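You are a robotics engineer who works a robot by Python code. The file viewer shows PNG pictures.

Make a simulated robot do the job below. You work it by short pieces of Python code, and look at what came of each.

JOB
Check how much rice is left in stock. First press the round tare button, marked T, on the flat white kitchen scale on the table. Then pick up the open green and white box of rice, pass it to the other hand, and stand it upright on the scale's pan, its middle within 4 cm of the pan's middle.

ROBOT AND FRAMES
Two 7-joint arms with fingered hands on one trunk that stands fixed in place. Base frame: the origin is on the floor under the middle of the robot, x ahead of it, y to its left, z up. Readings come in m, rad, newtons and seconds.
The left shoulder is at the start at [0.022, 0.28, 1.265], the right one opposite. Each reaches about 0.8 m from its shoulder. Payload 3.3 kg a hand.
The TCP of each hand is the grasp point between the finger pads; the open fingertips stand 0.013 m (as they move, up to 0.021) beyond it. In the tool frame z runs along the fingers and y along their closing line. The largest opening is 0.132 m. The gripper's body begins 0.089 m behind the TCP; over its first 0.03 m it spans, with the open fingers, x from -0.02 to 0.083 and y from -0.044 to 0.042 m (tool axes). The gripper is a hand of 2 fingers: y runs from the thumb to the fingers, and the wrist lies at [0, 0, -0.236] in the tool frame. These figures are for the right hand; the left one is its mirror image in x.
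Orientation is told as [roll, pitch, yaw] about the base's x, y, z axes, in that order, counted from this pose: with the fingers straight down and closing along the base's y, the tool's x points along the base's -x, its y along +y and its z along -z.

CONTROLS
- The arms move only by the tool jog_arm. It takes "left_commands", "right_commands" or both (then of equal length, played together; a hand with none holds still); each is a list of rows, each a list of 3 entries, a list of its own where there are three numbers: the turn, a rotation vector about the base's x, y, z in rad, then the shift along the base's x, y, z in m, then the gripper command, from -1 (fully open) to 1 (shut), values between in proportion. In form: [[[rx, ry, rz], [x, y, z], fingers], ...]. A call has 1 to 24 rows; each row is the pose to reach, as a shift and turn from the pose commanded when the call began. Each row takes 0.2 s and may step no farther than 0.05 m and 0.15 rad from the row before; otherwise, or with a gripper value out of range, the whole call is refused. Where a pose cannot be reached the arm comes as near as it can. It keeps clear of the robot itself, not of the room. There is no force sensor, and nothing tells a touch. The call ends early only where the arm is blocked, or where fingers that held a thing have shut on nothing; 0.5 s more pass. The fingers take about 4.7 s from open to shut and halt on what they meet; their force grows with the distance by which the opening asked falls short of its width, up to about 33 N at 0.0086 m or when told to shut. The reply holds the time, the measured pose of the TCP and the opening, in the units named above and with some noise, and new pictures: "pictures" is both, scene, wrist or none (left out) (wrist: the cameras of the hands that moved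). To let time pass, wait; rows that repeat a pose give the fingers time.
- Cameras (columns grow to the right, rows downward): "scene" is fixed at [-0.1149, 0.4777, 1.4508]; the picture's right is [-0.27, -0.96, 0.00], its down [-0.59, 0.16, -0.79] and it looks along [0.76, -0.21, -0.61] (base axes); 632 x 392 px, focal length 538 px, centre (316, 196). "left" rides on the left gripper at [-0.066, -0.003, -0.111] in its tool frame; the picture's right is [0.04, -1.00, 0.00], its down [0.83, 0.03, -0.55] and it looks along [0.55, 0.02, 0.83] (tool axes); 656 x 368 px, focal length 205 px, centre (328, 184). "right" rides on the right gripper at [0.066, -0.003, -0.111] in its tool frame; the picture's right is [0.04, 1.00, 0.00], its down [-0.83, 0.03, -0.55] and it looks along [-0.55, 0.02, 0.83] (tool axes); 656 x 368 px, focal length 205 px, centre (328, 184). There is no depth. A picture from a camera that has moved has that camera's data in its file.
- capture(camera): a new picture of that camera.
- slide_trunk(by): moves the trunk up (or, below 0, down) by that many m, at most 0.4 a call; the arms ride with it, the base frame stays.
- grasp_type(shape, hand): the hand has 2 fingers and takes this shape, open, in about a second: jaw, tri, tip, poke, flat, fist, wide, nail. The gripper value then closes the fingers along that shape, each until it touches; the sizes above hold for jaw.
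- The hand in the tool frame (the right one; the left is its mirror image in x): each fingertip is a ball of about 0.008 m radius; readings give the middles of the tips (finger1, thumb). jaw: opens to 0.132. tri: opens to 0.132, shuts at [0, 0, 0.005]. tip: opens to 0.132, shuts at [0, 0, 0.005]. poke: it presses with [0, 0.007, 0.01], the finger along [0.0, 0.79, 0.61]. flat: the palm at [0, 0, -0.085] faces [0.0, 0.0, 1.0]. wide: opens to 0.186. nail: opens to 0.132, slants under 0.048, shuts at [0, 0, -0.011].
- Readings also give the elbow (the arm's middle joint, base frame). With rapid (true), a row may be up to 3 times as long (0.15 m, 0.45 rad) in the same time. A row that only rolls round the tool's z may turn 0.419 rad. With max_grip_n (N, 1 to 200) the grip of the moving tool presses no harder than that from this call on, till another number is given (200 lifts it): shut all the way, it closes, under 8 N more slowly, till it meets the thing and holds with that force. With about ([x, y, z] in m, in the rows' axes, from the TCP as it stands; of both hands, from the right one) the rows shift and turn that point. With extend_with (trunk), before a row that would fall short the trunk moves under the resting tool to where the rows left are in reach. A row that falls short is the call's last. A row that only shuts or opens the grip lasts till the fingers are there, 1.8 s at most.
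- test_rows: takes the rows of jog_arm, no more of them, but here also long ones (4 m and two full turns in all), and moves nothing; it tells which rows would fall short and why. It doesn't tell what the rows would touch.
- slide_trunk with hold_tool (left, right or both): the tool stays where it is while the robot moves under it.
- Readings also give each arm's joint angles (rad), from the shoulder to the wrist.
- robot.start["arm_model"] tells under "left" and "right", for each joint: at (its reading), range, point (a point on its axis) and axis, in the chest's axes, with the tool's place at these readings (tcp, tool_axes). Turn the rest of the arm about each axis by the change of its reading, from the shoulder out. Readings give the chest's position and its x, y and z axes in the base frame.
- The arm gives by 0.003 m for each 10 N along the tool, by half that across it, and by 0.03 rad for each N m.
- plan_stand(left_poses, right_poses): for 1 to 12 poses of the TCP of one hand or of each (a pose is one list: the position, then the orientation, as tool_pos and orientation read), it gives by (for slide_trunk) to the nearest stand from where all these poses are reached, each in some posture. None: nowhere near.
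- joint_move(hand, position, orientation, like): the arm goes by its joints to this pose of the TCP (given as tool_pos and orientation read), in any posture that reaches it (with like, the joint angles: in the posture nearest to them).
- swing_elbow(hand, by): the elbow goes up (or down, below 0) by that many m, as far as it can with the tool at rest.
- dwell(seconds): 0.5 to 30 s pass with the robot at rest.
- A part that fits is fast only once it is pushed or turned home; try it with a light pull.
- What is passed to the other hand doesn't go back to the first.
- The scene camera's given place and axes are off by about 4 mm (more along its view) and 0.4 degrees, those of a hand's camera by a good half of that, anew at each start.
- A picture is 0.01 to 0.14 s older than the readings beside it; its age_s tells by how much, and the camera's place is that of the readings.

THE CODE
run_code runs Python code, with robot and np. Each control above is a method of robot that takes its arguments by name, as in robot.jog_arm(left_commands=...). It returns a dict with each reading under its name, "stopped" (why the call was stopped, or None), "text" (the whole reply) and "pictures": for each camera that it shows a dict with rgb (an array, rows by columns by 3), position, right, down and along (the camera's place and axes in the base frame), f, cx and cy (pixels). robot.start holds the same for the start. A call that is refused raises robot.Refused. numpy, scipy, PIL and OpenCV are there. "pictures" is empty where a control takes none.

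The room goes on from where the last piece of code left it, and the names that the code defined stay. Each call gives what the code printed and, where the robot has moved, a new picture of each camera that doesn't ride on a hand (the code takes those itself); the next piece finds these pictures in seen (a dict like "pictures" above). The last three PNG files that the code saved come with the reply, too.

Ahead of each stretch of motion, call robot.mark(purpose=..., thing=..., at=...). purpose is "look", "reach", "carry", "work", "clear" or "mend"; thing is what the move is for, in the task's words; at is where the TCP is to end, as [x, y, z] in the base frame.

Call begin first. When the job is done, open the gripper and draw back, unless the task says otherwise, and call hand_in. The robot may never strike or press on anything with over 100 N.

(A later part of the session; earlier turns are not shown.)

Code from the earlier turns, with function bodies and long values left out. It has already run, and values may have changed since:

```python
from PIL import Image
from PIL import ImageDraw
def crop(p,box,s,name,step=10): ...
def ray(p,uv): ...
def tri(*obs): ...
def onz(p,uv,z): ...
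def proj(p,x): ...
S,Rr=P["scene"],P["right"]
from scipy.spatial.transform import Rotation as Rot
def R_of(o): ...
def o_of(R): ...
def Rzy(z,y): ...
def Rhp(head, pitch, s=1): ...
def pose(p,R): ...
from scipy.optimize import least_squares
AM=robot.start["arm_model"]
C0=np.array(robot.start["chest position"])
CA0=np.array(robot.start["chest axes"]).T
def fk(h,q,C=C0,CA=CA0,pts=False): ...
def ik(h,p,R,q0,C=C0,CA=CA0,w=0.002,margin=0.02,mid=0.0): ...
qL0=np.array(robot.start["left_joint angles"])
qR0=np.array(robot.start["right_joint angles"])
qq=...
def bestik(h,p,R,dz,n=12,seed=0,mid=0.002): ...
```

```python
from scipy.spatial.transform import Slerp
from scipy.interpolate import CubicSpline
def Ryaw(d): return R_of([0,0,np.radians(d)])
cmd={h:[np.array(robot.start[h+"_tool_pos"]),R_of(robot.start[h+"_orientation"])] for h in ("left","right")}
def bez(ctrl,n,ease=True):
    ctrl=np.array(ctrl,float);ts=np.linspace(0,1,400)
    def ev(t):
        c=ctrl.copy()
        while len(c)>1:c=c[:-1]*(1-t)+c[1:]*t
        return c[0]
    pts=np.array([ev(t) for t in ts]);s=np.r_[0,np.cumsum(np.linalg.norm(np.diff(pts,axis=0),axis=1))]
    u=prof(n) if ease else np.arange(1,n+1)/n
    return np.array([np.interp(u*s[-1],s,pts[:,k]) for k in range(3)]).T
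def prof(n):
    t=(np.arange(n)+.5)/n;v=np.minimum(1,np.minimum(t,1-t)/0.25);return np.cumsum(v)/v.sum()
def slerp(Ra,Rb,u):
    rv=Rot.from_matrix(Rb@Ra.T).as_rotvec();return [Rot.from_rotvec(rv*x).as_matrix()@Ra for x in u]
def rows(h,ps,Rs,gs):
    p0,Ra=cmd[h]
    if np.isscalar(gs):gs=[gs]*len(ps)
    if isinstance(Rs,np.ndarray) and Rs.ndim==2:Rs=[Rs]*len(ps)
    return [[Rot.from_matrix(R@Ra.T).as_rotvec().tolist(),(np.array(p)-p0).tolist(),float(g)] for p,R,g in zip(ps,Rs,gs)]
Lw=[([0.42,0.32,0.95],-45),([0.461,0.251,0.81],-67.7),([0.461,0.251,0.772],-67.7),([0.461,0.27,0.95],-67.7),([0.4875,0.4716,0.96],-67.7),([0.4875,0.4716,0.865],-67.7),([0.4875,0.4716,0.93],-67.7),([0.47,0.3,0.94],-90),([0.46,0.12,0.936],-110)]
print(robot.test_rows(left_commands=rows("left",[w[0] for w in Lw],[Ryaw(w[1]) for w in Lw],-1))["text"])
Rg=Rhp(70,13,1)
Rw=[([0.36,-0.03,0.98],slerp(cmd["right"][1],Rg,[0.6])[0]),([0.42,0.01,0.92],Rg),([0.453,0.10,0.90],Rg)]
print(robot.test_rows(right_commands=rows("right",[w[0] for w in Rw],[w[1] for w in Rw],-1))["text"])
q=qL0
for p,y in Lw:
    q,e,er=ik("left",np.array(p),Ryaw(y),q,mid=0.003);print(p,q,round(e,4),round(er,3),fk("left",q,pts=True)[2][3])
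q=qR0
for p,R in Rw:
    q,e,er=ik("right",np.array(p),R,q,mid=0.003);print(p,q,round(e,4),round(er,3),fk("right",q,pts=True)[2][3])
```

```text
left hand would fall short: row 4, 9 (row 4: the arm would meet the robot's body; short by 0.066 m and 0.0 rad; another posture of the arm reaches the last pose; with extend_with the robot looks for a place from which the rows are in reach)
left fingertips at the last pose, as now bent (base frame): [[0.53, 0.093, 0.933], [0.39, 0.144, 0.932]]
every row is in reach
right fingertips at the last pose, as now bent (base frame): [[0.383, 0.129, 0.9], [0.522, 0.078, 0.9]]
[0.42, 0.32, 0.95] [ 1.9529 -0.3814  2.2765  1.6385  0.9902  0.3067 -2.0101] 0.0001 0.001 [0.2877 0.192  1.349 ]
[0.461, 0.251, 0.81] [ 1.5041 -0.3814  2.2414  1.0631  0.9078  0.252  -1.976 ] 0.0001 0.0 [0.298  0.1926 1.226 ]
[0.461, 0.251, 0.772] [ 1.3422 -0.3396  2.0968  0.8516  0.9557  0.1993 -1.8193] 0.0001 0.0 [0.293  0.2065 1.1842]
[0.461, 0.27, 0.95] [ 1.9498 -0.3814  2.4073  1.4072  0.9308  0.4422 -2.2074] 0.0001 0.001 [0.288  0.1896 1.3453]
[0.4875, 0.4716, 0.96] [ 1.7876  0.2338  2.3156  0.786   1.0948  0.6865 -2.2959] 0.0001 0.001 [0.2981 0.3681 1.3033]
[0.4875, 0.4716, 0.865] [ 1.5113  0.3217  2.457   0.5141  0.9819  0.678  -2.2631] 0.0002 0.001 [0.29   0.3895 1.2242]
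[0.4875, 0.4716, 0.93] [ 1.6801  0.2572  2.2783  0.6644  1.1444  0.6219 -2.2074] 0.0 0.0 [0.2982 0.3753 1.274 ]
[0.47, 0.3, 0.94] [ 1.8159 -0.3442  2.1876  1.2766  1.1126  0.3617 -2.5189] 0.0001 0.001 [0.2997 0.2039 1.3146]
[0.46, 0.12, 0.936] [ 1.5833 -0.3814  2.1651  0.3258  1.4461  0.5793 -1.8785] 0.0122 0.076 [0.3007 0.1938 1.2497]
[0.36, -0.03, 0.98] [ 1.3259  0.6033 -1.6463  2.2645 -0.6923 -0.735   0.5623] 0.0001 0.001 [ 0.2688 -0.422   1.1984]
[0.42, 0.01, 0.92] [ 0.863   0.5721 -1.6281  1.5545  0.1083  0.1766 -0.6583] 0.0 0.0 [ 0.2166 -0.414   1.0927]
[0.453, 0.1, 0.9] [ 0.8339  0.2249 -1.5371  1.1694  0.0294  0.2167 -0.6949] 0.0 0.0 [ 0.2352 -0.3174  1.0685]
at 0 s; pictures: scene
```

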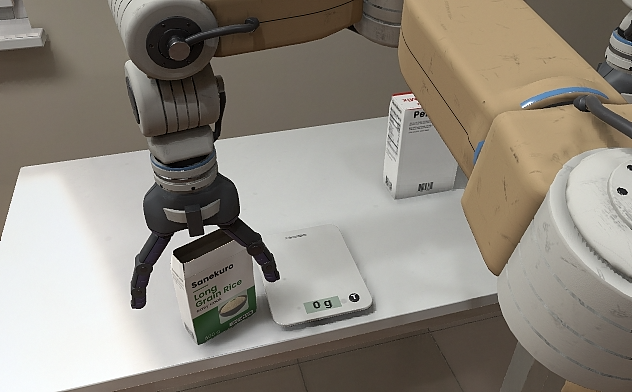

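```python
def swivel(h,q,C):
    PP=fk(h,q,C,pts=True)[2];s,e,w=PP[1],PP[3],PP[5]
    a=(w-s)/np.linalg.norm(w-s);dn=np.array([0,0,-1.]);dn-=a*(dn@a);dn/=np.linalg.norm(dn);lf=np.cross(a,dn)
    return np.arctan2((e-s)@lf,(e-s)@dn)   # 0 down, + to the left
def ik_sw(h,p,R,sw,q0,dz):
    rg=np.array(AM[h]["range"]);lo,hi=rg[:,0],rg[:,1];C=C0+[0,0,dz]
    def f(q):
        x,Rt=fk(h,q,C);d=(swivel(h,q,C)-sw+np.pi)%(2*np.pi)-np.pi
        return np.r_[x-p,0.2*Rot.from_matrix(Rt@R.T).as_rotvec(),0.05*d]
    s=least_squares(f,np.clip(q0,lo+1e-3,hi-1e-3),bounds=(lo,hi),max_nfev=30)
    return s.x,np.linalg.norm(s.fun)
print(np.degrees(swivel("left",qL0,C0)),np.degrees(swivel("right",qR0,C0)))
for name,p,y,dz in [("start",cmd["left"][0],0,0),("T",[0.461,0.251,0.775],-67.7,0),("box",[0.4875,0.4716,0.865],-67.7,0),("boxup",[0.4875,0.4716,0.95],-67.7,0),("H",[0.46,0.12,0.936],-110,0),("H2",[0.44,0.18,0.91],-115,0)]:
    print(name)
    for sw in range(-150,151,30):
        q0=np.array([1.2,0.5*np.sin(np.radians(sw)),-np.radians(sw),1.2,-1.0*np.sin(np.radians(sw)),0,-1.5])
        q,e=ik_sw("left",np.array(p),Ryaw(y),np.radians(sw),q0,dz)
        print("  ",sw,"OK " if e<0.001 else "no ",round(e,3),q.round(2),fk("left",q,C0+[0,0,dz],pts=True)[2][3].round(3))
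```

```text
-115.53690589465852 -127.72581476370365
start
   -150 OK  0.0 [ 2.24  0.04  2.22  1.92  0.73  0.41 -1.92] [0.262 0.315 1.428]
   -120 OK  0.0 [ 1.85 -0.1   1.72  1.84  1.38  0.23 -1.74] [0.305 0.278 1.34 ]
   -90 no  0.021 [ 1.77 -0.14  1.62  1.85  1.47  0.17 -1.72] [0.309 0.267 1.318]
   -60 no  0.046 [ 1.74 -0.18  1.59  1.88  1.47  0.14 -1.71] [0.31  0.256 1.31 ]
   -30 no  0.071 [ 1.71 -0.22  1.56  1.91  1.47  0.12 -1.7 ] [0.31  0.245 1.302]
   0 no  0.096 [ 1.67 -0.25  1.53  1.93  1.47  0.1  -1.69] [0.309 0.235 1.293]
   30 no  0.071 [ 2.16  1.34 -2.09  1.91 -1.47  0.12 -2.6 ] [0.104 0.559 1.302]
   60 no  0.046 [ 2.19  1.3  -2.15  1.88 -1.47  0.14 -2.59] [0.114 0.554 1.31 ]
   90 no  0.021 [ 2.2   1.25 -2.19  1.85 -1.47  0.17 -2.58] [0.124 0.549 1.318]
   120 OK  0.0 [ 2.33  1.17 -2.41  1.84 -1.38  0.23 -2.56] [0.132 0.541 1.34 ]
   150 no  0.021 [ 2.39  1.07 -2.57  1.82 -1.27  0.29 -2.54] [0.144 0.529 1.36 ]
T
   -150 OK  0.0 [ 1.44 -0.31  2.37  0.96  0.77  0.32 -2.02] [0.299 0.211 1.205]
   -120 OK  0.0 [ 1.16 -0.36  1.47  0.67  1.22 -0.2  -1.44] [0.281 0.204 1.152]
   -90 OK  0.0 [ 0.98 -0.33  0.78  0.58  1.3  -0.74 -1.09] [0.266 0.205 1.122]
   -60 OK  0.0 [ 0.84 -0.28  0.33  0.64  1.25 -1.12 -0.86] [0.249 0.209 1.095]
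   -30 OK  0.0 [ 0.71 -0.19 -0.02  0.79  1.08 -1.42 -0.55] [0.227 0.226 1.064]
   0 OK  0.0 [ 0.54 -0.03 -0.06  1.09 -0.   -1.62  0.46] [0.192 0.269 1.027]
   30 no  0.109 [ 1.52  0.26 -2.34  1.35 -0.78 -0.05 -3.  ] [0.306 0.336 1.226]
   60 no  0.086 [ 1.56  0.2  -2.51  1.28 -0.62  0.12 -3.  ] [0.31  0.322 1.235]
   90 no  0.062 [ 1.56  0.17 -2.57  1.24 -0.58  0.18 -3.  ] [0.311 0.315 1.236]
   120 no  0.041 [ 1.56  0.16 -2.57  1.22 -0.59  0.2  -3.  ] [0.311 0.311 1.234]
   150 no  0.029 [ 1.55  0.14 -2.57  1.19 -0.61  0.22 -3.  ] [0.311 0.306 1.232]
box
   -150 no  0.01 [ 1.53  0.21  2.19  0.67  1.08  0.41 -2.19] [0.3   0.363 1.234]
   -120 OK  0.0 [ 1.23  0.23  0.46  0.17  1.07 -1.17 -1.02] [0.294 0.359 1.192]
   -90 OK  0.0 [ 1.17  0.22  0.37  0.28  1.07 -1.28 -1.01] [0.291 0.353 1.175]
   -60 OK  0.0 [ 1.09  0.21  0.26  0.4   1.04 -1.41 -0.95] [0.284 0.349 1.156]
   -30 OK  0.0 [ 0.98  0.23  0.15  0.58  0.91 -1.57 -0.8 ] [0.271 0.352 1.129]
   0 OK  0.0 [ 0.8   0.28  0.27  0.89 -0.   -1.72  0.  ] [0.238 0.369 1.089]
   30 no  0.09 [ 1.14  0.62 -2.57  0.03  0.46  1.33 -3.  ] [0.234 0.436 1.138]
   60 no  0.137 [ 1.82  0.55 -2.57  1.49 -0.8  -0.03 -3.  ] [0.276 0.42  1.302]
   90 no  0.123 [ 1.81  0.54 -2.57  1.47 -0.81 -0.02 -3.  ] [0.278 0.417 1.301]
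   120 no  0.115 [ 1.8   0.53 -2.57  1.46 -0.81 -0.01 -3.  ] [0.28  0.414 1.299]
   150 no  0.111 [ 1.8   0.52 -2.57  1.44 -0.82  0.   -3.  ] [0.282 0.41  1.298]
boxup
   -150 no  0.006 [ 1.69  0.19  2.03  0.69  1.31  0.42 -2.1 ] [0.303 0.36  1.282]
   -120 no  0.015 [ 1.58  0.09  1.64  0.73  1.47  0.04 -2.01] [0.309 0.336 1.264]
   -90 no  0.032 [ 1.54  0.01  1.54  0.88  1.47 -0.07 -2.06] [0.312 0.31  1.254]
   -60 no  0.052 [ 1.49 -0.06  1.45  0.97  1.47 -0.16 -2.07] [0.313 0.292 1.242]
   -30 no  0.073 [ 1.43 -0.1   1.36  1.03  1.47 -0.25 -2.06] [0.312 0.279 1.227]
   0 OK  0.0 [ 0.99  0.37 -0.18  0.84  0.97 -2.   -0.75] [0.264 0.38  1.136]
   30 no  0.079 [ 1.41  0.58 -2.57  0.03  1.47  1.96 -1.86] [0.266 0.427 1.2  ]
   60 no  0.134 [ 2.06  0.61 -2.57  1.65 -0.92  0.03 -3.  ] [0.252 0.435 1.358]
   90 no  0.121 [ 2.05  0.59 -2.57  1.64 -0.92  0.04 -3.  ] [0.255 0.431 1.357]
   120 no  0.113 [ 2.04  0.58 -2.57  1.62 -0.93  0.05 -3.  ] [0.258 0.427 1.356]
   150 no  0.111 [ 2.04  0.56 -2.57  1.61 -0.94  0.05 -3.  ] [0.261 0.422 1.355]
H
   -150 no  0.032 [ 1.77 -0.4   2.57  0.8   1.08  0.75 -2.38] [0.295 0.181 1.292]
   -120 no  0.05 [ 1.62 -0.4   2.03  0.55  1.47  0.32 -2.07] [0.3   0.19  1.262]
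   -90 no  0.07 [ 1.62 -0.4   2.    0.61  1.47  0.26 -2.12] [0.3   0.19  1.263]
   -60 no  0.02 [ 1.18 -0.4  -0.45  0.34  1.47 -1.87 -1.29] [0.274 0.155 1.186]
   -30 no  0.017 [ 1.12 -0.36 -0.63  0.46  1.47 -2.01 -1.23] [0.271 0.163 1.168]
   0 no  0.024 [ 1.04 -0.3  -0.67  0.66  1.3  -2.01 -1.03] [0.267 0.178 1.143]
   30 no  0.027 [ 0.75 -0.18 -0.47  1.27  0.39 -2.01 -0.23] [0.232 0.216 1.072]
   60 no  0.116 [ 2.1  -0.18 -2.57  1.64 -0.51  0.29 -3.  ] [0.281 0.214 1.384]
   90 no  0.097 [ 2.1  -0.19 -2.57  1.63 -0.52  0.29 -3.  ] [0.279 0.21  1.385]
   120 no  0.082 [ 2.11 -0.2  -2.57  1.63 -0.53  0.3  -3.  ] [0.278 0.206 1.386]
   150 no  0.073 [ 2.11 -0.22 -2.57  1.63 -0.54  0.3  -3.  ] [0.276 0.202 1.386]
H2
   -150 no  0.027 [ 1.85 -0.4   2.57  1.22  0.9   0.53 -2.85] [0.292 0.181 1.315]
   -120 no  0.041 [ 1.55 -0.4   1.9   0.71  1.47  0.23 -2.32] [0.3   0.191 1.248]
   -90 no  0.058 [ 1.55 -0.4   1.87  0.76  1.47  0.17 -2.37] [0.3   0.192 1.247]
   -60 no  0.079 [ 1.53 -0.4   1.83  0.79  1.47  0.11 -2.41] [0.3   0.192 1.244]
   -30 no  0.037 [ 1.07 -0.24 -0.6   0.46  1.47 -2.01 -1.43] [0.276 0.195 1.149]
   0 no  0.019 [ 0.55 -0.12 -0.2   1.5   0.   -2.01 -0.2 ] [0.194 0.239 1.032]
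   30 no  0.029 [ 0.58 -0.04 -0.41  1.5   0.37 -2.01 -0.39] [0.2   0.258 1.034]
   60 no  0.038 [ 1.16 -0.12  0.21  0.32 -1.47 -1.84  1.08] [0.297 0.251 1.171]
   90 no  0.112 [ 2.07 -0.14 -2.57  1.85 -0.64  0.03 -3.  ] [0.286 0.225 1.377]
   120 no  0.1 [ 2.07 -0.15 -2.57  1.85 -0.64  0.04 -3.  ] [0.285 0.221 1.378]
   150 no  0.093 [ 2.08 -0.16 -2.57  1.84 -0.65  0.05 -3.  ] [0.284 0.218 1.379]
at 0 s; pictures: none, as the robot has not moved
```

```python
def testL(Lw,Rw=None):
    kw=dict(left_commands=rows("left",[w[0] for w in Lw],[w[1] for w in Lw],-1))
    if Rw is not None:
        Rw=list(Rw)+[Rw[-1]]*(len(Lw)-len(Rw))
        kw["right_commands"]=rows("right",[w[0] for w in Rw],[w[1] for w in Rw],-1)
    r=robot.test_rows(**kw)
    return " | ".join(l for l in r["text"].split("\n") if "fingertips" not in l)
Rpark=[([0.36,-0.05,0.98],slerp(cmd["right"][1],Rg,[0.6])[0]),([0.40,-0.05,0.92],Rg)]
B=np.array([0.4875,0.4716,0.865]);T=np.array([0.461,0.251,0.772]);up=np.array([0,0,1.])
for nm,RT in [("down-68",Ryaw(-67.7)),("down0",Ryaw(0)),("p70",Rhp(0,70)),("p55",Rhp(0,55)),("p55h-30",Rhp(-30,55))]:
  for H,hy in [([0.46,0.12,0.91],-110),([0.44,0.18,0.91],-115),([0.42,0.21,0.91],-115)]:
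    Lw=[([0.42,0.32,0.93],slerp(cmd["left"][1],RT,[0.6])[0]),(T+up*.04,RT),(T,RT),([0.46,0.31,0.94],slerp(RT,Ryaw(-67.7),[0.5])[0]),(B+up*.085,Ryaw(-67.7)),(B,Ryaw(-67.7)),(B+up*.045,Ryaw(-67.7)),([0.47,0.3,0.91],Ryaw(-90)),(H,Ryaw(hy))]
    print(nm,H,testL(Lw,Rpark))
```

```text
down-68 [0.46, 0.12, 0.91] left hand would fall short: row 9 (row 9: the arm would meet the robot's body; short by 0.168 m and 0.332 rad; another posture of the arm reaches the last pose; with extend_with the robot looks for a place from which the rows are in reach)
down-68 [0.44, 0.18, 0.91] left hand would fall short: row 9 (row 9: the arm would meet the robot's body; short by 0.114 m and 0.401 rad; another posture of the arm reaches the last pose; with extend_with the robot looks for a place from which the rows are in reach)
down-68 [0.42, 0.21, 0.91] left hand would fall short: row 9 (row 9: the arm would meet the robot's body; short by 0.104 m and 0.436 rad; another posture of the arm reaches the last pose; with extend_with the robot looks for a place from which the rows are in reach)
down0 [0.46, 0.12, 0.91] left hand would fall short: row 8, 9 (row 8: the arm would meet the robot's body; short by 0.008 m and 0.017 rad; another posture of the arm reaches the last pose; with extend_with the robot looks for a place from which the rows are in reach)
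down0 [0.44, 0.18, 0.91] left hand would fall short: row 8, 9 (row 8: the arm would meet the robot's body; short by 0.008 m and 0.017 rad; another posture of the arm reaches the last pose; with extend_with the robot looks for a place from which the rows are in reach)
down0 [0.42, 0.21, 0.91] left hand would fall short: row 8, 9 (row 8: the arm would meet the robot's body; short by 0.008 m and 0.017 rad; another posture of the arm reaches the last pose; with extend_with the robot looks for a place from which the rows are in reach)
p70 [0.46, 0.12, 0.91] left hand would fall short: row 1, 2, 3, 4, 9 (row 1: the arm would meet the robot's body; short by 0.009 m and 0.017 rad; another posture of the arm reaches the last pose; with extend_with the robot looks for a place from which the rows are in reach)
p70 [0.44, 0.18, 0.91] left hand would fall short: row 1, 2, 3, 4, 9 (row 1: the arm would meet the robot's body; short by 0.009 m and 0.017 rad; another posture of the arm reaches the last pose; with extend_with the robot looks for a place from which the rows are in reach)
p70 [0.42, 0.21, 0.91] left hand would fall short: row 1, 2, 3, 4, 9 (row 1: the arm would meet the robot's body; short by 0.009 m and 0.017 rad; another posture of the arm reaches the last pose; with extend_with the robot looks for a place from which the rows are in reach)
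p55 [0.46, 0.12, 0.91] left hand would fall short: row 1, 2, 3, 4, 9 (row 1: the arm would meet the robot's body; short by 0.015 m and 0.035 rad; another posture of the arm reaches the last pose; with extend_with the robot looks for a place from which the rows are in reach)
p55 [0.44, 0.18, 0.91] left hand would fall short: row 1, 2, 3, 4, 9 (row 1: the arm would meet the robot's body; short by 0.015 m and 0.035 rad; another posture of the arm reaches the last pose; with extend_with the robot looks for a place from which the rows are in reach)
p55 [0.42, 0.21, 0.91] left hand would fall short: row 1, 2, 3, 4, 9 (row 1: the arm would meet the robot's body; short by 0.015 m and 0.035 rad; another posture of the arm reaches the last pose; with extend_with the robot looks for a place from which the rows are in reach)
p55h-30 [0.46, 0.12, 0.91] left hand would fall short: row 8, 9 (row 8: the arm would meet the robot's body; short by 0.011 m and 0.017 rad; another posture of the arm reaches the last pose; with extend_with the robot looks for a place from which the rows are in reach)
p55h-30 [0.44, 0.18, 0.91] left hand would fall short: row 8, 9 (row 8: the arm would meet the robot's body; short by 0.011 m and 0.017 rad; another posture of the arm reaches the last pose; with extend_with the robot looks for a place from which the rows are in reach)
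p55h-30 [0.42, 0.21, 0.91] left hand would fall short: row 8, 9 (row 8: the arm would meet the robot's body; short by 0.011 m and 0.017 rad; another posture of the arm reaches the last pose; with extend_with the robot looks for a place from which the rows are in reach)
at 0 s; pictures: scene
```

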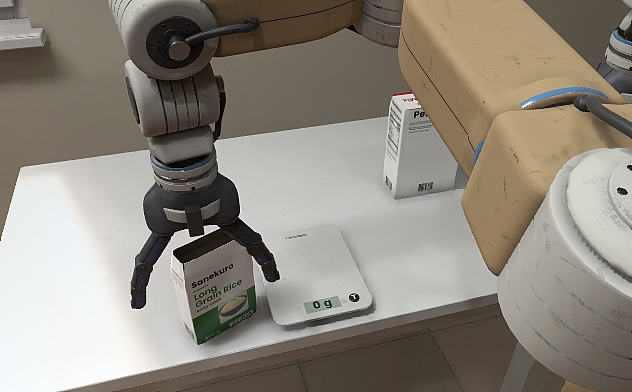

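```python
rgL=np.array(AM["left"]["range"]);rgR=np.array(AM["right"]["range"])
def scan(h,p,R,dz,sws=range(-30,151,30),j7=0.4):
    out=[];rg=np.array(AM[h]["range"]);sg=1 if h=="left" else -1
    for sw in sws:
        s=np.radians(sw)
        best=None
        for q7 in (j7+s*0.8,):
            q0=np.array([0.8+0.4*abs(s),0.5*np.sin(s),-s*0.8,1.2,-0.8*np.sin(s),-1.2*np.cos(s),q7])
            q,e=ik_sw(h,np.array(p),R,sg*s,q0,dz)
            if best is None or e<best[1]:best=(q,e)
        q,e=best;m=np.minimum(q-rg[:,0],rg[:,1]-q)
        out.append(f"{sw}:{m.min():.2f}(J{m.argmin()+1},q7={q[6]:.1f})" if e<0.001 else f"{sw}:--")
    return " ".join(out)
for dz in (0,-0.15):
 for pitch in (90,75,60):
  print("dz",dz,"pitch",pitch)
  Rb=Rhp(-67.7,pitch)
  for nm,p,R in [("hover",B-Rb[:,2]*0.08,Rb),("box",B,Rb),("lift",B+up*.045,Rb),("mid",[0.47,0.3,0.91],Rhp(-85,pitch)),("H",[0.46,0.12,0.91],Rhp(-100,pitch))]:
    print("  ",nm,scan("left",p,R,dz))
```

```text
dz 0 pitch 90
   hover -30:0.14(J6,q7=-1.1) 0:0.04(J6,q7=-0.0) 30:0.15(J6,q7=1.1) 60:-- 90:-- 120:-- 150:--
   box -30:0.43(J6,q7=-0.8) 0:0.29(J6,q7=0.0) 30:0.43(J6,q7=0.8) 60:0.37(J4,q7=1.0) 90:0.24(J4,q7=1.0) 120:0.13(J4,q7=1.0) 150:--
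   lift -30:0.29(J6,q7=-1.0) 0:0.14(J6,q7=0.1) 30:0.29(J6,q7=1.0) 60:0.22(J5,q7=1.1) 90:-- 120:-- 150:--
   mid -30:-- 0:-- 30:-- 60:-- 90:-- 120:0.07(J5,q7=2.3) 150:0.09(J3,q7=2.7)
   H -30:-- 0:0.01(J6,q7=0.2) 30:-- 60:-- 90:-- 120:0.00(J5,q7=2.3) 150:0.24(J3,q7=2.7)
dz 0 pitch 75
   hover -30:0.10(J6,q7=-1.1) 0:0.10(J6,q7=0.7) 30:0.24(J6,q7=0.8) 60:-- 90:-- 120:-- 150:--
   box -30:0.35(J6,q7=-0.7) 0:0.35(J6,q7=0.3) 30:0.41(J4,q7=0.6) 60:0.27(J4,q7=0.7) 90:0.16(J4,q7=0.7) 120:-- 150:--
   lift -30:0.20(J6,q7=-1.0) 0:0.20(J6,q7=0.6) 30:0.33(J5,q7=0.8) 60:-- 90:-- 120:-- 150:--
   mid -30:-- 0:-- 30:-- 60:-- 90:-- 120:0.29(J5,q7=2.2) 150:--
   H -30:-- 0:-- 30:-- 60:-- 90:-- 120:0.28(J5,q7=2.3) 150:0.05(J3,q7=2.8)
dz 0 pitch 60
   hover -30:0.11(J6,q7=-0.5) 0:0.21(J6,q7=0.2) 30:0.27(J4,q7=0.3) 60:-- 90:-- 120:-- 150:--
   box -30:0.34(J6,q7=-0.4) 0:0.38(J4,q7=0.0) 30:0.26(J4,q7=0.1) 60:0.18(J4,q7=0.1) 90:-- 120:-- 150:0.02(J3,q7=2.8)
   lift -30:0.16(J6,q7=-0.4) 0:0.27(J6,q7=0.3) 30:0.29(J4,q7=0.4) 60:-- 90:-- 120:-- 150:0.01(J3,q7=2.6)
   mid -30:-- 0:-- 30:-- 60:-- 90:-- 120:0.43(J5,q7=2.1) 150:--
   H -30:0.01(J6,q7=-0.3) 0:-- 30:-- 60:-- 90:-- 120:0.53(J5,q7=2.3) 150:--
dz -0.15 pitch 90
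   hover -30:-- 0:-- 30:-- 60:-- 90:-- 120:-- 150:--
   box -30:-- 0:-- 30:-- 60:-- 90:-- 120:-- 150:--
   lift -30:-- 0:-- 30:-- 60:-- 90:-- 120:-- 150:--
   mid -30:-- 0:-- 30:-- 60:-- 90:-- 120:-- 150:0.13(J3,q7=2.6)
   H -30:-- 0:-- 30:-- 60:-- 90:-- 120:-- 150:0.24(J5,q7=2.6)
dz -0.15 pitch 75
   hover -30:-- 0:-- 30:-- 60:-- 90:-- 120:-- 150:--
   box -30:-- 0:-- 30:-- 60:-- 90:-- 120:-- 150:--
   lift -30:-- 0:-- 30:-- 60:-- 90:-- 120:-- 150:--
   mid -30:-- 0:-- 30:-- 60:-- 90:-- 120:0.01(J5,q7=2.2) 150:--
   H -30:-- 0:-- 30:-- 60:-- 90:-- 120:0.00(J5,q7=2.3) 150:0.15(J3,q7=2.8)
dz -0.15 pitch 60
   hover -30:-- 0:-- 30:-- 60:-- 90:-- 120:-- 150:--
   box -30:-- 0:-- 30:0.02(J6,q7=0.8) 60:-- 90:-- 120:-- 150:0.11(J3,q7=2.2)
   lift -30:-- 0:-- 30:-- 60:-- 90:-- 120:-- 150:--
   mid -30:-- 0:-- 30:-- 60:-- 90:-- 120:0.25(J5,q7=2.2) 150:--
   H -30:-- 0:-- 30:-- 60:-- 90:-- 120:0.35(J5,q7=2.4) 150:--
at 0 s; pictures: none, as the robot has not moved
```

```python
def scan2(h,p,R,dz,sws=range(-60,151,30),j7=0.0,show=False):
    out=[];rg=np.array(AM[h]["range"]);sg=1 if h=="left" else -1
    for sw in sws:
        s=np.radians(sw);best=None
        for q7 in (j7+s*0.8,j7+1.5,j7-1.5):
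            q0=np.array([0.8+0.4*abs(s),0.8*np.sin(s),-s*0.8,1.6,-0.8*np.sin(s),-1.2*np.cos(s),q7])
            q,e=ik_sw(h,np.array(p),R,sg*s,q0,dz)
            if best is None or e<best[1]:best=(q,e)
            if e<0.001:break
        q,e=best;m=np.minimum(q-rg[:,0],rg[:,1]-q)
        out.append(f"{sw}:{m.min():.2f}(J{m.argmin()+1},q7={q[6]:.1f})" if e<0.001 else f"{sw}:--")
        if show and e<0.001: print("     ",sw,q.round(2),fk(h,q,C0+[0,0,dz],pts=True)[2][3].round(3))
    return " ".join(out)
for dz in (-0.2,-0.35):
 print("T",dz)
 for hd,pt in ((0,90),(0,70),(0,50),(-30,50)):
    print("  ",hd,pt,scan2("left",T,Rhp(hd,pt),dz,j7=1.5))
 for pitch in (15,30):
  print("dz",dz,"pitch",pitch)
  Rb=Rhp(22.3,pitch)
  for nm,p,R in [("hover",B-Rb[:,2]*0.07,Rb),("box",B,Rb),("lift",B+up*.055,Rb),("H",[0.49,0.17,0.93],Rhp(-30,pitch))]:
    print("  ",nm,scan2("left",p,R,dz,j7=1.5))
```

```text
T -0.2
   0 90 -60:-- -30:-- 0:-- 30:-- 60:-- 90:-- 120:0.00(J5,q7=-2.3) 150:0.11(J3,q7=-2.0)
   0 70 -60:-- -30:-- 0:-- 30:-- 60:-- 90:-- 120:0.29(J5,q7=-1.9) 150:0.00(J3,q7=-1.7)
   0 50 -60:-- -30:-- 0:0.34(J4,q7=1.9) 30:0.31(J6,q7=1.5) 60:-- 90:-- 120:0.36(J5,q7=-1.8) 150:--
   -30 50 -60:-- -30:0.03(J2,q7=0.5) 0:0.05(J6,q7=0.1) 30:-- 60:-- 90:0.07(J7,q7=-2.9) 120:0.24(J7,q7=-2.8) 150:--
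dz -0.2 pitch 15
   hover -60:-- -30:-- 0:0.05(J4,q7=1.6) 30:0.04(J4,q7=1.4) 60:-- 90:-- 120:0.04(J4,q7=-1.7) 150:--
   box -60:-- -30:0.05(J2,q7=1.3) 0:0.33(J4,q7=1.6) 30:0.33(J4,q7=1.9) 60:0.34(J4,q7=2.1) 90:0.35(J4,q7=2.4) 120:-- 150:--
   lift -60:-- -30:0.08(J2,q7=1.2) 0:0.24(J4,q7=1.6) 30:0.24(J4,q7=2.0) 60:0.24(J4,q7=2.4) 90:0.09(J7,q7=2.9) 120:-- 150:--
   H -60:-- -30:0.00(J5,q7=-0.3) 0:-- 30:0.14(J7,q7=2.9) 60:0.05(J7,q7=3.0) 90:-- 120:-- 150:--
dz -0.2 pitch 30
   hover -60:-- -30:0.06(J4,q7=1.5) 0:0.06(J4,q7=1.6) 30:0.06(J4,q7=1.6) 60:0.05(J4,q7=1.7) 90:-- 120:0.01(J5,q7=-1.4) 150:--
   box -60:0.00(J2,q7=-0.5) -30:-- 0:0.33(J4,q7=1.5) 30:-- 60:0.09(J5,q7=-2.6) 90:0.37(J4,q7=-2.3) 120:0.07(J3,q7=-2.1) 150:--
   lift -60:-- -30:0.21(J2,q7=1.9) 0:0.29(J4,q7=1.6) 30:0.32(J4,q7=1.2) 60:-- 90:0.01(J5,q7=-2.0) 120:0.07(J3,q7=-1.9) 150:--
   H -60:-- -30:-- 0:0.09(J6,q7=0.5) 30:-- 60:-- 90:0.27(J4,q7=-2.6) 120:0.26(J4,q7=-2.5) 150:--
T -0.35
   0 90 -60:-- -30:-- 0:-- 30:-- 60:-- 90:-- 120:-- 150:0.20(J5,q7=-2.2)
   0 70 -60:-- -30:-- 0:-- 30:-- 60:-- 90:-- 120:0.08(J5,q7=-1.9) 150:0.05(J3,q7=-1.7)
   0 50 -60:-- -30:-- 0:-- 30:-- 60:-- 90:-- 120:0.15(J5,q7=-1.6) 150:0.02(J3,q7=-1.6)
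   -30 50 -60:-- -30:-- 0:-- 30:-- 60:-- 90:0.15(J5,q7=-2.6) 120:0.24(J3,q7=-2.5) 150:--
dz -0.35 pitch 15
   hover -60:-- -30:-- 0:-- 30:-- 60:-- 90:-- 120:-- 150:--
   box -60:-- -30:0.20(J4,q7=1.8) 0:0.19(J4,q7=1.6) 30:0.20(J4,q7=1.3) 60:-- 90:-- 120:0.00(J3,q7=-1.8) 150:--
   lift -60:-- -30:0.23(J4,q7=1.7) 0:0.22(J4,q7=1.6) 30:0.23(J4,q7=1.4) 60:-- 90:-- 120:0.00(J3,q7=-1.8) 150:--
   H -60:-- -30:-- 0:-- 30:-- 60:-- 90:0.22(J4,q7=-2.5) 120:0.19(J3,q7=-2.4) 150:--
dz -0.35 pitch 30
   hover -60:-- -30:-- 0:-- 30:-- 60:-- 90:-- 120:-- 150:--
   box -60:-- -30:0.06(J6,q7=1.8) 0:0.10(J6,q7=1.6) 30:0.06(J6,q7=1.4) 60:-- 90:-- 120:0.03(J3,q7=-1.8) 150:--
   lift -60:-- -30:-- 0:-- 30:-- 60:-- 90:-- 120:0.04(J3,q7=-1.9) 150:--
   H -60:-- -30:-- 0:-- 30:-- 60:-- 90:0.23(J5,q7=-2.4) 120:0.37(J1,q7=-2.2) 150:--
at 0 s; pictures: none, as the robot has not moved
```

```python
import cv2
def rectify(p,o,ax,ay,xr,yr,res,name,grid=0.02):
    xs=np.arange(xr[0],xr[1],res);ys=np.arange(yr[0],yr[1],res);X,Y=np.meshgrid(xs,ys)
    V=np.array(o)+X[...,None]*np.array(ax)+Y[...,None]*np.array(ay)-p["position"];z=V@p["along"]
    u=p["cx"]+p["f"]*(V@p["right"])/z-.5;v=p["cy"]+p["f"]*(V@p["down"])/z-.5
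    im=Image.fromarray(cv2.remap(p["rgb"],u.astype("f4"),v.astype("f4"),cv2.INTER_CUBIC));d=ImageDraw.Draw(im,"RGBA")
    for g in np.arange(np.ceil(xr[0]/grid)*grid,xr[1],grid):
        d.line([((g-xr[0])/res,0),((g-xr[0])/res,im.height)],fill=(255,0,0,70));d.text(((g-xr[0])/res+2,2),f"{g:.3f}",fill=(255,0,0))
    for g in np.arange(np.ceil(yr[0]/grid)*grid,yr[1],grid):
        d.line([(0,(g-yr[0])/res),(im.width,(g-yr[0])/res)],fill=(255,0,0,70));d.text((2,(g-yr[0])/res+2),f"{g:.3f}",fill=(255,0,0))
    im.save(name)
rectify(S,cmd["left"][0],[0,-1,0],[0,0,-1],(-0.12,0.12),(-0.3,0.03),0.0003,"a.png")
for nm,RT in [("down0",Ryaw(0)),("p70h-20",Rhp(-20,70)),("p55h-30",Rhp(-30,55))]:
  for pitch in (20,35):
    Rb=Rhp(22.3,pitch)
    Lw=[([0.42,0.32,0.87],slerp(cmd["left"][1],RT,[0.7])[0]),(T+up*.03,RT),(T,RT),([0.41,0.31,0.84],slerp(RT,Rb,[0.4])[0]),(B-Rb[:,2]*.07,Rb),(B,Rb),(B+up*.055,Rb),([0.49,0.3,0.92],Rhp(-10,pitch)),([0.47,0.12,0.92],Rhp(-25,pitch))]
    print(nm,pitch,testL(Lw,Rpark))
```

```text
down0 20 left hand would fall short: row 4, 5, 6, 7, 8, 9 (row 4: the arm would meet the robot's body; short by 0.094 m and 0.471 rad; another posture of the arm reaches the last pose; with extend_with the robot looks for a place from which the rows are in reach)
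down0 35 left hand would fall short: row 4, 5, 6, 7, 8, 9 (row 4: the arm would meet the robot's body; short by 0.093 m and 0.367 rad; another posture of the arm reaches the last pose; with extend_with the robot looks for a place from which the rows are in reach)
p70h-20 20 left hand would fall short: row 2, 3, 4, 5, 6, 7, 8, 9 (row 2: the arm would meet the robot's body; short by 0.034 m and 0.052 rad; another posture of the arm reaches the last pose; with extend_with the robot looks for a place from which the rows are in reach)
p70h-20 35 left hand would fall short: row 2, 3, 4, 5, 8, 9 (row 2: the arm would meet the robot's body; short by 0.034 m and 0.052 rad; another posture of the arm reaches the last pose; with extend_with the robot looks for a place from which the rows are in reach)
p55h-30 20 left hand would fall short: row 5, 6, 7, 8, 9 (row 5: joint 3, 5 at its end (1 is at the shoulder); short by 0.039 m and 0.192 rad; another posture of the arm reaches the last pose; with extend_with the robot looks for a place from which the rows are in reach)
p55h-30 35 left hand would fall short: row 5, 6, 8, 9 (row 5: the arm would meet the robot's body; short by 0.064 m and 0.262 rad; another posture of the arm reaches the last pose; with extend_with the robot looks for a place from which the rows are in reach)
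at 0 s; pictures: scene, a.png
```

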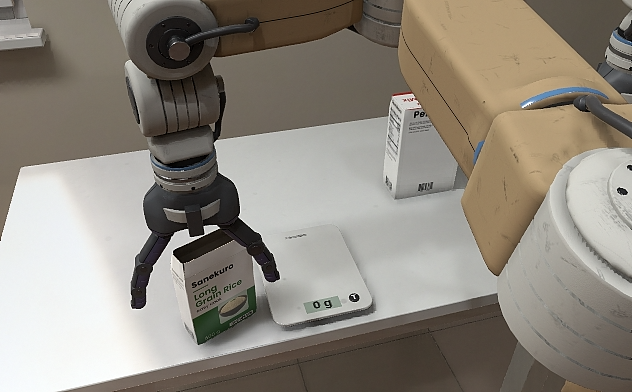

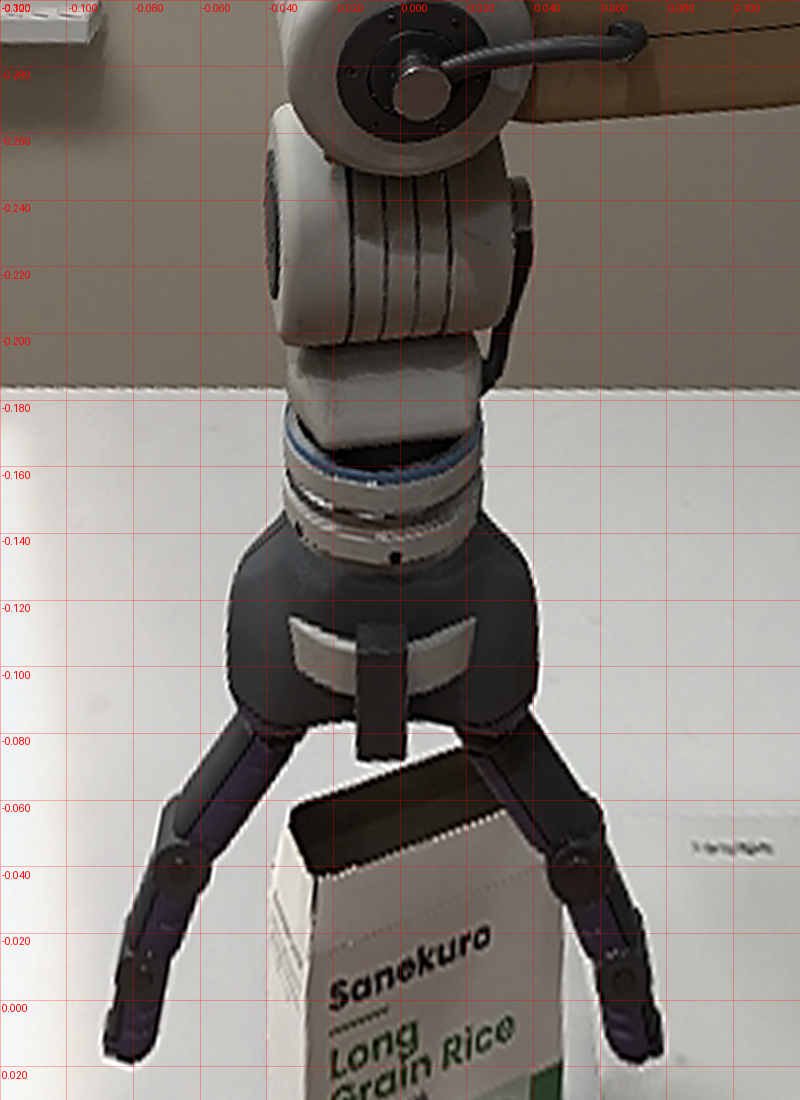

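```python
def ik_mm(h,p,R,q0,dz):
    # largest least margin near q0
    from scipy.optimize import minimize
    rg=np.array(AM[h]["range"]);C=C0+[0,0,dz]
    q,e,er=ik(h,np.array(p),R,q0,C,w=0.001)
    if e>0.002 or er>0.01:return q,-e
    def eq(x):
        y,Rt=fk(h,x[:7],C);return np.r_[y-p,0.2*Rot.from_matrix(Rt@R.T).as_rotvec()]
    s=minimize(lambda x:-x[7]+0.02*np.sum((x[:7]-q)**2),np.r_[q,0.0],constraints=[dict(type="eq",fun=eq),dict(type="ineq",fun=lambda x:np.r_[x[:7]-rg[:,0]-x[7],rg[:,1]-x[:7]-x[7]])],method="SLSQP",options=dict(maxiter=25))
    return (s.x[:7],s.x[7]) if np.linalg.norm(eq(s.x))<1e-3 else (q,0.02)
for dz in (0,-0.1):
  for pitch in (90,75,60):
    print("dz",dz,"pitch",pitch)
    q=np.array([2.0,0.6,-2.2,1.6,-1.1,0.4,-0.5]);Rb=Rhp(-67.7,pitch,-1)
    for nm,p,R in [("up",[0.42,0.27,1.0],Ryaw(90)),("T",T,Ryaw(112.3)),("via",[0.5,0.35,0.9],Rb),("hover",B+up*0.08,Rb),("box",B,Rb),("lift",B+up*.045,Rb),("mid",[0.47,0.3,0.95],Rhp(-85,pitch,-1)),("H",[0.45,0.10,0.95],Rhp(-100,pitch,-1))]:
        q,m=ik_mm("left",np.array(p),R,q,dz);print("   ",nm,round(m,3),q.round(2),fk("left",q,C0+[0,0,dz],pts=True)[2][3].round(3))
```

```text
dz 0 pitch 90
    up 0.346 [ 2.06  0.48 -2.22  1.67 -1.12  0.38 -0.44] [0.268 0.396 1.372]
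    T 0.482 [ 1.34  0.22 -2.08  0.84 -0.98  0.17 -0.44] [0.299 0.318 1.181]
    via 0.352 [ 1.65  0.38 -2.21  0.87 -1.11  0.43 -0.61] [0.301 0.369 1.268]
    hover 0.248 [ 1.71  0.51 -2.32  0.64 -1.22  0.61 -0.99] [0.286 0.406 1.28 ]
    box 0.197 [ 1.46  0.41 -2.37  0.37 -1.05  0.71 -0.98] [0.292 0.377 1.21 ]
    lift 0.286 [ 1.6   0.48 -2.28  0.53 -1.18  0.6  -1.02] [0.29  0.397 1.251]
    mid 0.347 [ 1.85  0.43 -2.22  1.29 -1.12  0.38 -0.62] [0.29  0.381 1.322]
    H 0.346 [ 1.81 -0.05 -2.13  1.16 -1.12  0.43 -0.49] [0.307 0.24  1.317]
dz 0 pitch 75
    up 0.346 [ 2.06  0.48 -2.22  1.67 -1.12  0.38 -0.44] [0.268 0.396 1.372]
    T 0.482 [ 1.34  0.22 -2.08  0.84 -0.98  0.17 -0.44] [0.299 0.318 1.181]
    via 0.503 [ 1.62  0.64 -2.06  1.04 -0.96  0.43 -0.66] [0.271 0.434 1.262]
    hover 0.346 [ 1.69  0.67 -2.22  0.64 -1.12  0.75 -1.07] [0.263 0.445 1.273]
    box 0.323 [ 1.42  0.55 -2.24  0.36 -0.94  0.86 -1.06] [0.275 0.414 1.206]
    lift 0.386 [ 1.57  0.64 -2.18  0.54 -1.08  0.75 -1.1 ] [0.269 0.435 1.246]
    mid 0.451 [ 1.8   0.64 -2.11  1.3  -1.01  0.46 -0.74] [0.268 0.434 1.304]
    H 0.512 [ 1.77  0.18 -2.05  1.28 -0.95  0.45 -0.55] [0.31  0.309 1.306]
dz 0 pitch 60
    up 0.346 [ 2.06  0.48 -2.22  1.67 -1.12  0.38 -0.44] [0.268 0.396 1.372]
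    T 0.482 [ 1.34  0.22 -2.08  0.84 -0.98  0.17 -0.44] [0.299 0.318 1.181]
    via 0.648 [ 1.5   0.81 -1.92  1.06 -0.82  0.54 -0.77] [0.24  0.473 1.239]
    hover 0.351 [ 1.57  0.72 -2.22  0.46 -1.    1.07 -1.16] [0.256 0.455 1.246]
    box 0.295 [ 1.33  0.66 -2.27  0.33 -0.54  1.15 -0.86] [0.253 0.441 1.186]
    lift 0.349 [ 1.47  0.69 -2.22  0.4  -0.86  1.1  -1.08] [0.257 0.448 1.221]
    mid 0.551 [ 1.69  0.77 -2.01  1.23 -0.92  0.62 -0.88] [0.248 0.466 1.277]
    H 0.62 [ 1.66  0.37 -1.95  1.29 -0.85  0.52 -0.67] [0.303 0.361 1.275]
dz -0.1 pitch 90
    up 0.284 [ 2.32  0.42 -2.28  1.62 -1.18  0.64 -0.49] [0.237 0.38  1.336]
    T 0.414 [ 1.64  0.32 -2.15  1.22 -1.05  0.24 -0.24] [0.306 0.351 1.166]
    via 0.255 [ 1.92  0.39 -2.31  1.   -1.21  0.58 -0.58] [0.29  0.371 1.238]
    hover 0.033 [ 1.9   0.41 -2.53  0.52 -1.41  0.86 -1.14] [0.289 0.383 1.228]
    box 0.221 [ 1.76  0.52 -2.34  0.66 -1.25  0.63 -0.99] [0.284 0.406 1.193]
    lift 0.145 [ 1.86  0.49 -2.42  0.64 -1.32  0.72 -1.04] [0.283 0.4   1.218]
    mid 0.266 [ 2.11  0.39 -2.3   1.31 -1.2   0.6  -0.63] [0.271 0.371 1.289]
    H 0.332 [ 2.08 -0.07 -2.18  1.21 -1.13  0.68 -0.47] [0.283 0.237 1.288]
dz -0.1 pitch 75
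    up 0.284 [ 2.32  0.42 -2.28  1.62 -1.18  0.64 -0.49] [0.237 0.38  1.336]
    T 0.414 [ 1.64  0.32 -2.15  1.22 -1.05  0.24 -0.24] [0.306 0.351 1.166]
    via 0.394 [ 1.91  0.65 -2.17  1.16 -1.07  0.55 -0.59] [0.259 0.439 1.229]
    hover 0.143 [ 1.91  0.59 -2.42  0.57 -1.32  0.95 -1.18] [0.268 0.426 1.227]
    box 0.316 [ 1.75  0.68 -2.25  0.67 -1.15  0.76 -1.07] [0.262 0.446 1.187]
    lift 0.237 [ 1.86  0.66 -2.33  0.67 -1.23  0.83 -1.1 ] [0.261 0.442 1.213]
    mid 0.356 [ 2.07  0.6  -2.21  1.33 -1.11  0.65 -0.71] [0.253 0.427 1.269]
    H 0.48 [ 2.02  0.18 -2.09  1.33 -0.99  0.66 -0.47] [0.291 0.308 1.277]
dz -0.1 pitch 60
    up 0.284 [ 2.32  0.42 -2.28  1.62 -1.18  0.64 -0.49] [0.237 0.38  1.336]
    T 0.414 [ 1.64  0.32 -2.15  1.22 -1.05  0.24 -0.24] [0.306 0.351 1.166]
    via 0.529 [ 1.82  0.86 -2.04  1.21 -0.94  0.6  -0.66] [0.228 0.485 1.202]
    hover 0.151 [ 1.88  0.72 -2.41  0.57 -1.15  1.16 -1.16] [0.249 0.458 1.213]
    box 0.336 [ 1.63  0.72 -2.23  0.48 -1.06  1.07 -1.19] [0.255 0.456 1.16 ]
    lift 0.255 [ 1.77  0.73 -2.31  0.53 -1.14  1.1  -1.2 ] [0.253 0.458 1.189]
    mid 0.447 [ 1.98  0.77 -2.12  1.3  -1.02  0.76 -0.8 ] [0.235 0.466 1.239]
    H 0.586 [ 1.91  0.39 -1.98  1.37 -0.88  0.68 -0.54] [0.29  0.366 1.244]
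at 0 s; pictures: none, as the robot has not moved
```

```python
pj=np.array([0.38,0.255,1.005]);Rj=Ryaw(90)
qj,m=ik_mm("left",pj,Rj,np.array([2.06,0.48,-2.22,1.67,-1.12,0.38,-0.44]),0);print(qj,m)
robot.mark(purpose="reach",thing="tare button T",at=[0.461,0.251,0.80])
r=robot.grasp_type(shape="poke",hand="left");print(r["text"])
try:
    r=robot.joint_move(hand="left",position=pj.tolist(),orientation=[0,0,float(np.pi/2)],like=qj.tolist());print(r["text"])
except robot.Refused as e: print("REFUSED",e)
```

```text
[ 2.1119  0.5186 -2.2008  1.8917 -1.1013  0.3259 -0.2665] 0.3647961067512244
time: 1.6
left_tool_pos: [0.3235, 0.4782, 1.003]
left_orientation: [-0.003, 0.002, 0.001]
left_gripper_width: 0.0
left_shape: poke
left_fingertips: [[-0.0001, 0.0126, -0.028], [-0.0004, 0.0012, 0.003]]
left_joint angles: [1.805, -0.117, 1.646, 1.85, 1.463, 0.197, -1.735]
left_elbow: [0.3085, 0.2777, 1.3253]
right_tool_pos: [0.2822, 0.0354, 1.084]
right_orientation: [-0.001, 0.001, 0.003]
right_gripper_width: 0.1318
right_shape: jaw
right_fingertips: [[0.0002, 0.0739, 0.0053], [-0.0014, -0.0742, 0.0051]]
right_joint angles: [2.065, -0.278, -1.56, 1.525, -1.463, 0.468, 1.829]
right_elbow: [0.2651, -0.1761, 1.3902]
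trunk travel left (down, up): [-0.546, 0.215]
chest position: [0.0063, 0.0023, 1.2645]
chest axes: [[0.9999, 0.0, -0.0148], [0.0, 1.0, -0.0018], [0.0148, 0.0018, 0.9999]]
REFUSED it found no way there; nothing moved
at 2 s; pictures: scene
```

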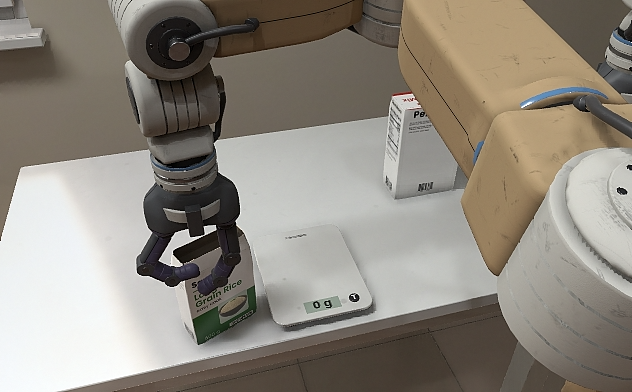

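```python
def leg(qa,qb,n=13,h="left",dz=0):
    X=[fk(h,qa+(qb-qa)*t,C0+[0,0,dz],pts=True) for t in np.linspace(0,1,n)]
    p=np.array([x[0] for x in X]);a,b=p[0],p[-1];d=b-a
    t=np.clip((p-a)@d/(d@d),0,1);dev=np.linalg.norm(p-a-t[:,None]*d,axis=1).max()
    return dev,min(a[2],b[2])-p[:,2].min(),np.linalg.norm(np.diff(p,axis=0),axis=1).sum(),X
Th=np.array([0.461,0.251,0.83])
qhov,m=ik_mm("left",B+up*0.09,Rhp(-67.7,78,-1),np.array([1.69,0.67,-2.22,0.64,-1.12,0.75,-1.07]),0)
for pt in (90,70,50,35):
  for sw in (-60,-30,0,30,60,90):
    s=np.radians(sw)
    q0=np.array([0.8+0.2*abs(s),0.3*np.sin(s),-s*0.5,1.0,-0.8*np.sin(s),-1.2*np.cos(s),0.0+s*0.8])
    R=Rhp(0,pt)@Rot.from_euler("z",np.pi/2).as_matrix()
    q,e=ik_sw("left",Th,R,s,q0,0)
    print(pt,sw,round(e,3),q.round(2),np.round(leg(qL0,q)[:3],3),np.round(leg(q,qhov)[:3],3))
```

```text
90 -60 0.01 [ 0.95 -0.24  0.16  0.57  1.47 -1.3  -1.35] [0.229 0.    0.669] [0.477 0.    1.203]
90 -30 0.005 [ 0.84 -0.15 -0.2   0.73  1.47 -1.62 -1.22] [0.265 0.    0.767] [0.416 0.    1.036]
90 0 0.0 [ 0.54 -0.03 -0.06  1.28  0.01 -1.81  0.06] [0.364 0.    1.135] [0.261 0.    0.657]
90 30 0.005 [ 0.85  0.05  0.11  0.73 -1.47 -1.62  1.36] [0.51  0.    1.542] [0.107 0.    0.365]
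90 60 0.01 [ 0.97  0.14 -0.24  0.57 -1.47 -1.3   1.49] [0.58  0.    1.747] [0.082 0.    0.318]
90 90 0.006 [ 1.15  0.33 -1.16  0.87 -1.47 -0.47  2.  ] [0.733 0.    2.272] [0.019 0.    0.26 ]
70 -60 0.016 [ 0.54 -0.4   0.23  1.43  1.47 -1.15 -1.63] [0.149 0.    0.539] [0.519 0.    1.347]
70 -30 0.004 [ 0.46 -0.29  0.02  1.45  1.47 -1.28 -1.45] [0.173 0.    0.615] [0.458 0.    1.193]
70 0 0.0 [ 0.33 -0.   -0.31  1.59  0.93 -1.56 -0.62] [0.275 0.    0.944] [0.307 0.    0.825]
70 30 0.003 [ 0.5   0.22 -0.16  1.45 -1.47 -1.34  1.6 ] [0.512 0.    1.656] [0.076 0.    0.412]
70 60 0.0 [ 0.71  0.46 -0.67  1.47 -1.43 -1.    1.99] [0.622 0.    1.991] [0.038 0.018 0.309]
70 90 0.0 [ 1.04  0.6  -1.31  1.53 -1.2  -0.68  2.27] [0.728 0.    2.299] [0.053 0.014 0.286]
50 -60 0.025 [ 0.04 -0.4   0.15  1.82  0.44 -1.04 -0.76] [0.203 0.    0.793] [0.436 0.    1.219]
50 -30 0.0 [ 0.03 -0.38  0.15  1.83  0.4  -1.05 -0.71] [0.209 0.    0.81 ] [0.429 0.    1.202]
50 0 0.0 [-0.01  0.01 -0.16  1.84  0.23 -1.11 -0.08] [0.309 0.    1.102] [0.286 0.    0.879]
50 30 0.0 [ 0.1   0.38 -0.45  1.84 -0.07 -1.13  0.65] [0.428 0.    1.452] [0.157 0.038 0.601]
50 60 0.0 [ 0.4   0.68 -0.88  1.83 -0.33 -1.09  1.34] [0.556 0.    1.819] [0.067 0.056 0.405]
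50 90 0.0 [ 0.92  0.78 -1.54  1.83 -0.43 -1.01  1.92] [0.686 0.    2.172] [0.085 0.041 0.332]
35 -60 0.024 [-0.14 -0.4   0.27  1.81 -0.08 -0.66 -0.43] [0.235 0.    0.904] [0.437 0.    1.243]
35 -30 0.0 [-0.14 -0.38  0.25  1.82 -0.09 -0.68 -0.39] [0.24  0.    0.918] [0.429 0.    1.224]
35 0 0.0 [-0.16  0.02 -0.16  1.82  0.18 -0.69 -0.02] [0.314 0.    1.136] [0.305 0.014 0.938]
35 30 0.0 [-0.02  0.4  -0.6   1.81  0.42 -0.75  0.36] [0.395 0.    1.367] [0.185 0.042 0.672]
35 60 0.0 [ 0.31  0.67 -1.18  1.79  0.61 -0.86  0.75] [0.487 0.    1.615] [0.094 0.051 0.477]
35 90 0.0 [ 0.81  0.74 -1.89  1.78  0.72 -0.99  1.19] [0.599 0.    1.887] [0.104 0.033 0.401]
at 2 s; pictures: none, as the robot has not moved
```

```python
def Rz(a): return Rot.from_euler("z",np.radians(a)).as_matrix()
import re
def short(t):
    m=re.search(r"left hand would fall short: row ([\d, ]+) \((row[^;]*;[^;]*)",t);return "OK" if "every row" in t else (m.group(1)+" / "+m.group(2) if m else t)
for v1 in ([0.37,0.46,0.98],[0.33,0.42,0.88],[0.36,0.38,0.82]):
  for hd,pt in ((0,40),(20,40),(-30,45),(0,60)):
    for roll in (0,90,-90):
      R1=Rhp(hd,pt)@Rz(roll*0.5);RT=Rhp(0,60)@Rz(roll)
      Lw=[(v1,R1),(T+up*.03,RT),(T,RT),([0.46,0.12,0.85],Rhp(-20,45)@Rz(roll))]
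      print(v1,hd,pt,roll,short(testL(Lw,Rpark)))
```

```text
[0.37, 0.46, 0.98] 0 40 0 2, 3, 4 / row 2: the arm would meet the robot's body; short by 0.104 m and 0.14 rad
[0.37, 0.46, 0.98] 0 40 90 1, 2, 3, 4 / row 1: joint 5, 7 at its end (1 is at the shoulder); short by 0.013 m and 0.314 rad
[0.37, 0.46, 0.98] 0 40 -90 2, 3, 4 / row 2: the arm would meet the robot's body; short by 0.115 m and 0.349 rad
[0.37, 0.46, 0.98] 20 40 0 2, 3, 4 / row 2: the arm would meet the robot's body; short by 0.168 m and 0.279 rad
[0.37, 0.46, 0.98] 20 40 90 1, 2, 3, 4 / row 1: joint 7 at its end (1 is at the shoulder); short by 0.003 m and 0.07 rad
[0.37, 0.46, 0.98] 20 40 -90 2, 3, 4 / row 2: the arm would meet the robot's body; short by 0.19 m and 0.454 rad
[0.37, 0.46, 0.98] -30 45 0 2, 3, 4 / row 2: the arm would meet the robot's body; short by 0.066 m and 0.14 rad
[0.37, 0.46, 0.98] -30 45 90 1, 2, 3, 4 / row 1: joint 5, 7 at its end (1 is at the shoulder); short by 0.02 m and 0.576 rad
[0.37, 0.46, 0.98] -30 45 -90 2, 3, 4 / row 2: the arm would meet the robot's body; short by 0.071 m and 0.332 rad
[0.37, 0.46, 0.98] 0 60 0 2, 3, 4 / row 2: the arm would meet the robot's body; short by 0.108 m and 0.0 rad
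[0.37, 0.46, 0.98] 0 60 90 2, 3, 4 / row 2: the arm would meet the robot's body; short by 0.119 m and 0.332 rad
[0.37, 0.46, 0.98] 0 60 -90 2, 3, 4 / row 2: the arm would meet the robot's body; short by 0.119 m and 0.332 rad
[0.33, 0.42, 0.88] 0 40 0 1, 2, 3, 4 / row 1: joint 3, 5, 7 at its end (1 is at the shoulder); short by 0.021 m and 0.14 rad
[0.33, 0.42, 0.88] 0 40 90 1, 2, 3, 4 / row 1: joint 5, 7 at its end (1 is at the shoulder); short by 0.045 m and 0.401 rad
[0.33, 0.42, 0.88] 0 40 -90 1, 2, 3, 4 / row 1: joint 3, 5 at its end (1 is at the shoulder); short by 0.018 m and 0.157 rad
[0.33, 0.42, 0.88] 20 40 0 1, 2, 3, 4 / row 1: joint 3, 5 at its end (1 is at the shoulder); short by 0.021 m and 0.157 rad
[0.33, 0.42, 0.88] 20 40 90 1, 2, 3, 4 / row 1: joint 5, 7 at its end (1 is at the shoulder); short by 0.019 m and 0.14 rad
[0.33, 0.42, 0.88] 20 40 -90 1, 2, 3, 4 / row 1: joint 3, 5 at its end (1 is at the shoulder); short by 0.024 m and 0.244 rad
[0.33, 0.42, 0.88] -30 45 0 1, 2, 3, 4 / row 1: joint 5, 7 at its end (1 is at the shoulder); short by 0.016 m and 0.105 rad
[0.33, 0.42, 0.88] -30 45 90 1, 2, 3, 4 / row 1: joint 5, 7 at its end (1 is at the shoulder); short by 0.06 m and 0.663 rad
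[0.33, 0.42, 0.88] -30 45 -90 2, 3, 4 / row 2: the arm would meet the robot's body; short by 0.065 m and 0.384 rad
[0.33, 0.42, 0.88] 0 60 0 2, 3, 4 / row 2: the arm would meet the robot's body; short by 0.103 m and 0.0 rad
[0.33, 0.42, 0.88] 0 60 90 1, 2, 3, 4 / row 1: joint 5, 7 at its end (1 is at the shoulder); short by 0.006 m and 0.052 rad
[0.33, 0.42, 0.88] 0 60 -90 2, 3, 4 / row 2: the arm would meet the robot's body; short by 0.1 m and 0.349 rad
[0.36, 0.38, 0.82] 0 40 0 1, 2, 3, 4 / row 1: joint 3, 5 at its end (1 is at the shoulder); short by 0.029 m and 0.122 rad
[0.36, 0.38, 0.82] 0 40 90 1, 2, 3, 4 / row 1: joint 5, 7 at its end (1 is at the shoulder); short by 0.041 m and 0.227 rad
[0.36, 0.38, 0.82] 0 40 -90 1, 2, 3, 4 / row 1: joint 3, 5 at its end (1 is at the shoulder); short by 0.033 m and 0.175 rad
[0.36, 0.38, 0.82] 20 40 0 1, 2, 3, 4 / row 1: the arm would meet the robot's body; short by 0.058 m and 0.262 rad
[0.36, 0.38, 0.82] 20 40 90 1, 2, 3, 4 / row 1: the arm would meet the robot's body; short by 0.059 m and 0.279 rad
[0.36, 0.38, 0.82] 20 40 -90 1, 2, 3, 4 / row 1: joint 3 at its end (1 is at the shoulder); short by 0.035 m and 0.227 rad
[0.36, 0.38, 0.82] -30 45 0 2, 3, 4 / row 2: the arm would meet the robot's body; short by 0.051 m and 0.192 rad
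[0.36, 0.38, 0.82] -30 45 90 1, 2, 3, 4 / row 1: joint 5, 7 at its end (1 is at the shoulder); short by 0.079 m and 0.576 rad
[0.36, 0.38, 0.82] -30 45 -90 2, 3, 4 / row 2: the arm would meet the robot's body; short by 0.055 m and 0.436 rad
[0.36, 0.38, 0.82] 0 60 0 2, 3, 4 / row 2: the arm would meet the robot's body; short by 0.094 m and 0.0 rad
[0.36, 0.38, 0.82] 0 60 90 2, 3, 4 / row 2: the arm would meet the robot's body; short by 0.099 m and 0.471 rad
[0.36, 0.38, 0.82] 0 60 -90 2, 3, 4 / row 2: the arm would meet the robot's body; short by 0.092 m and 0.436 rad
at 2 s; pictures: scene
```

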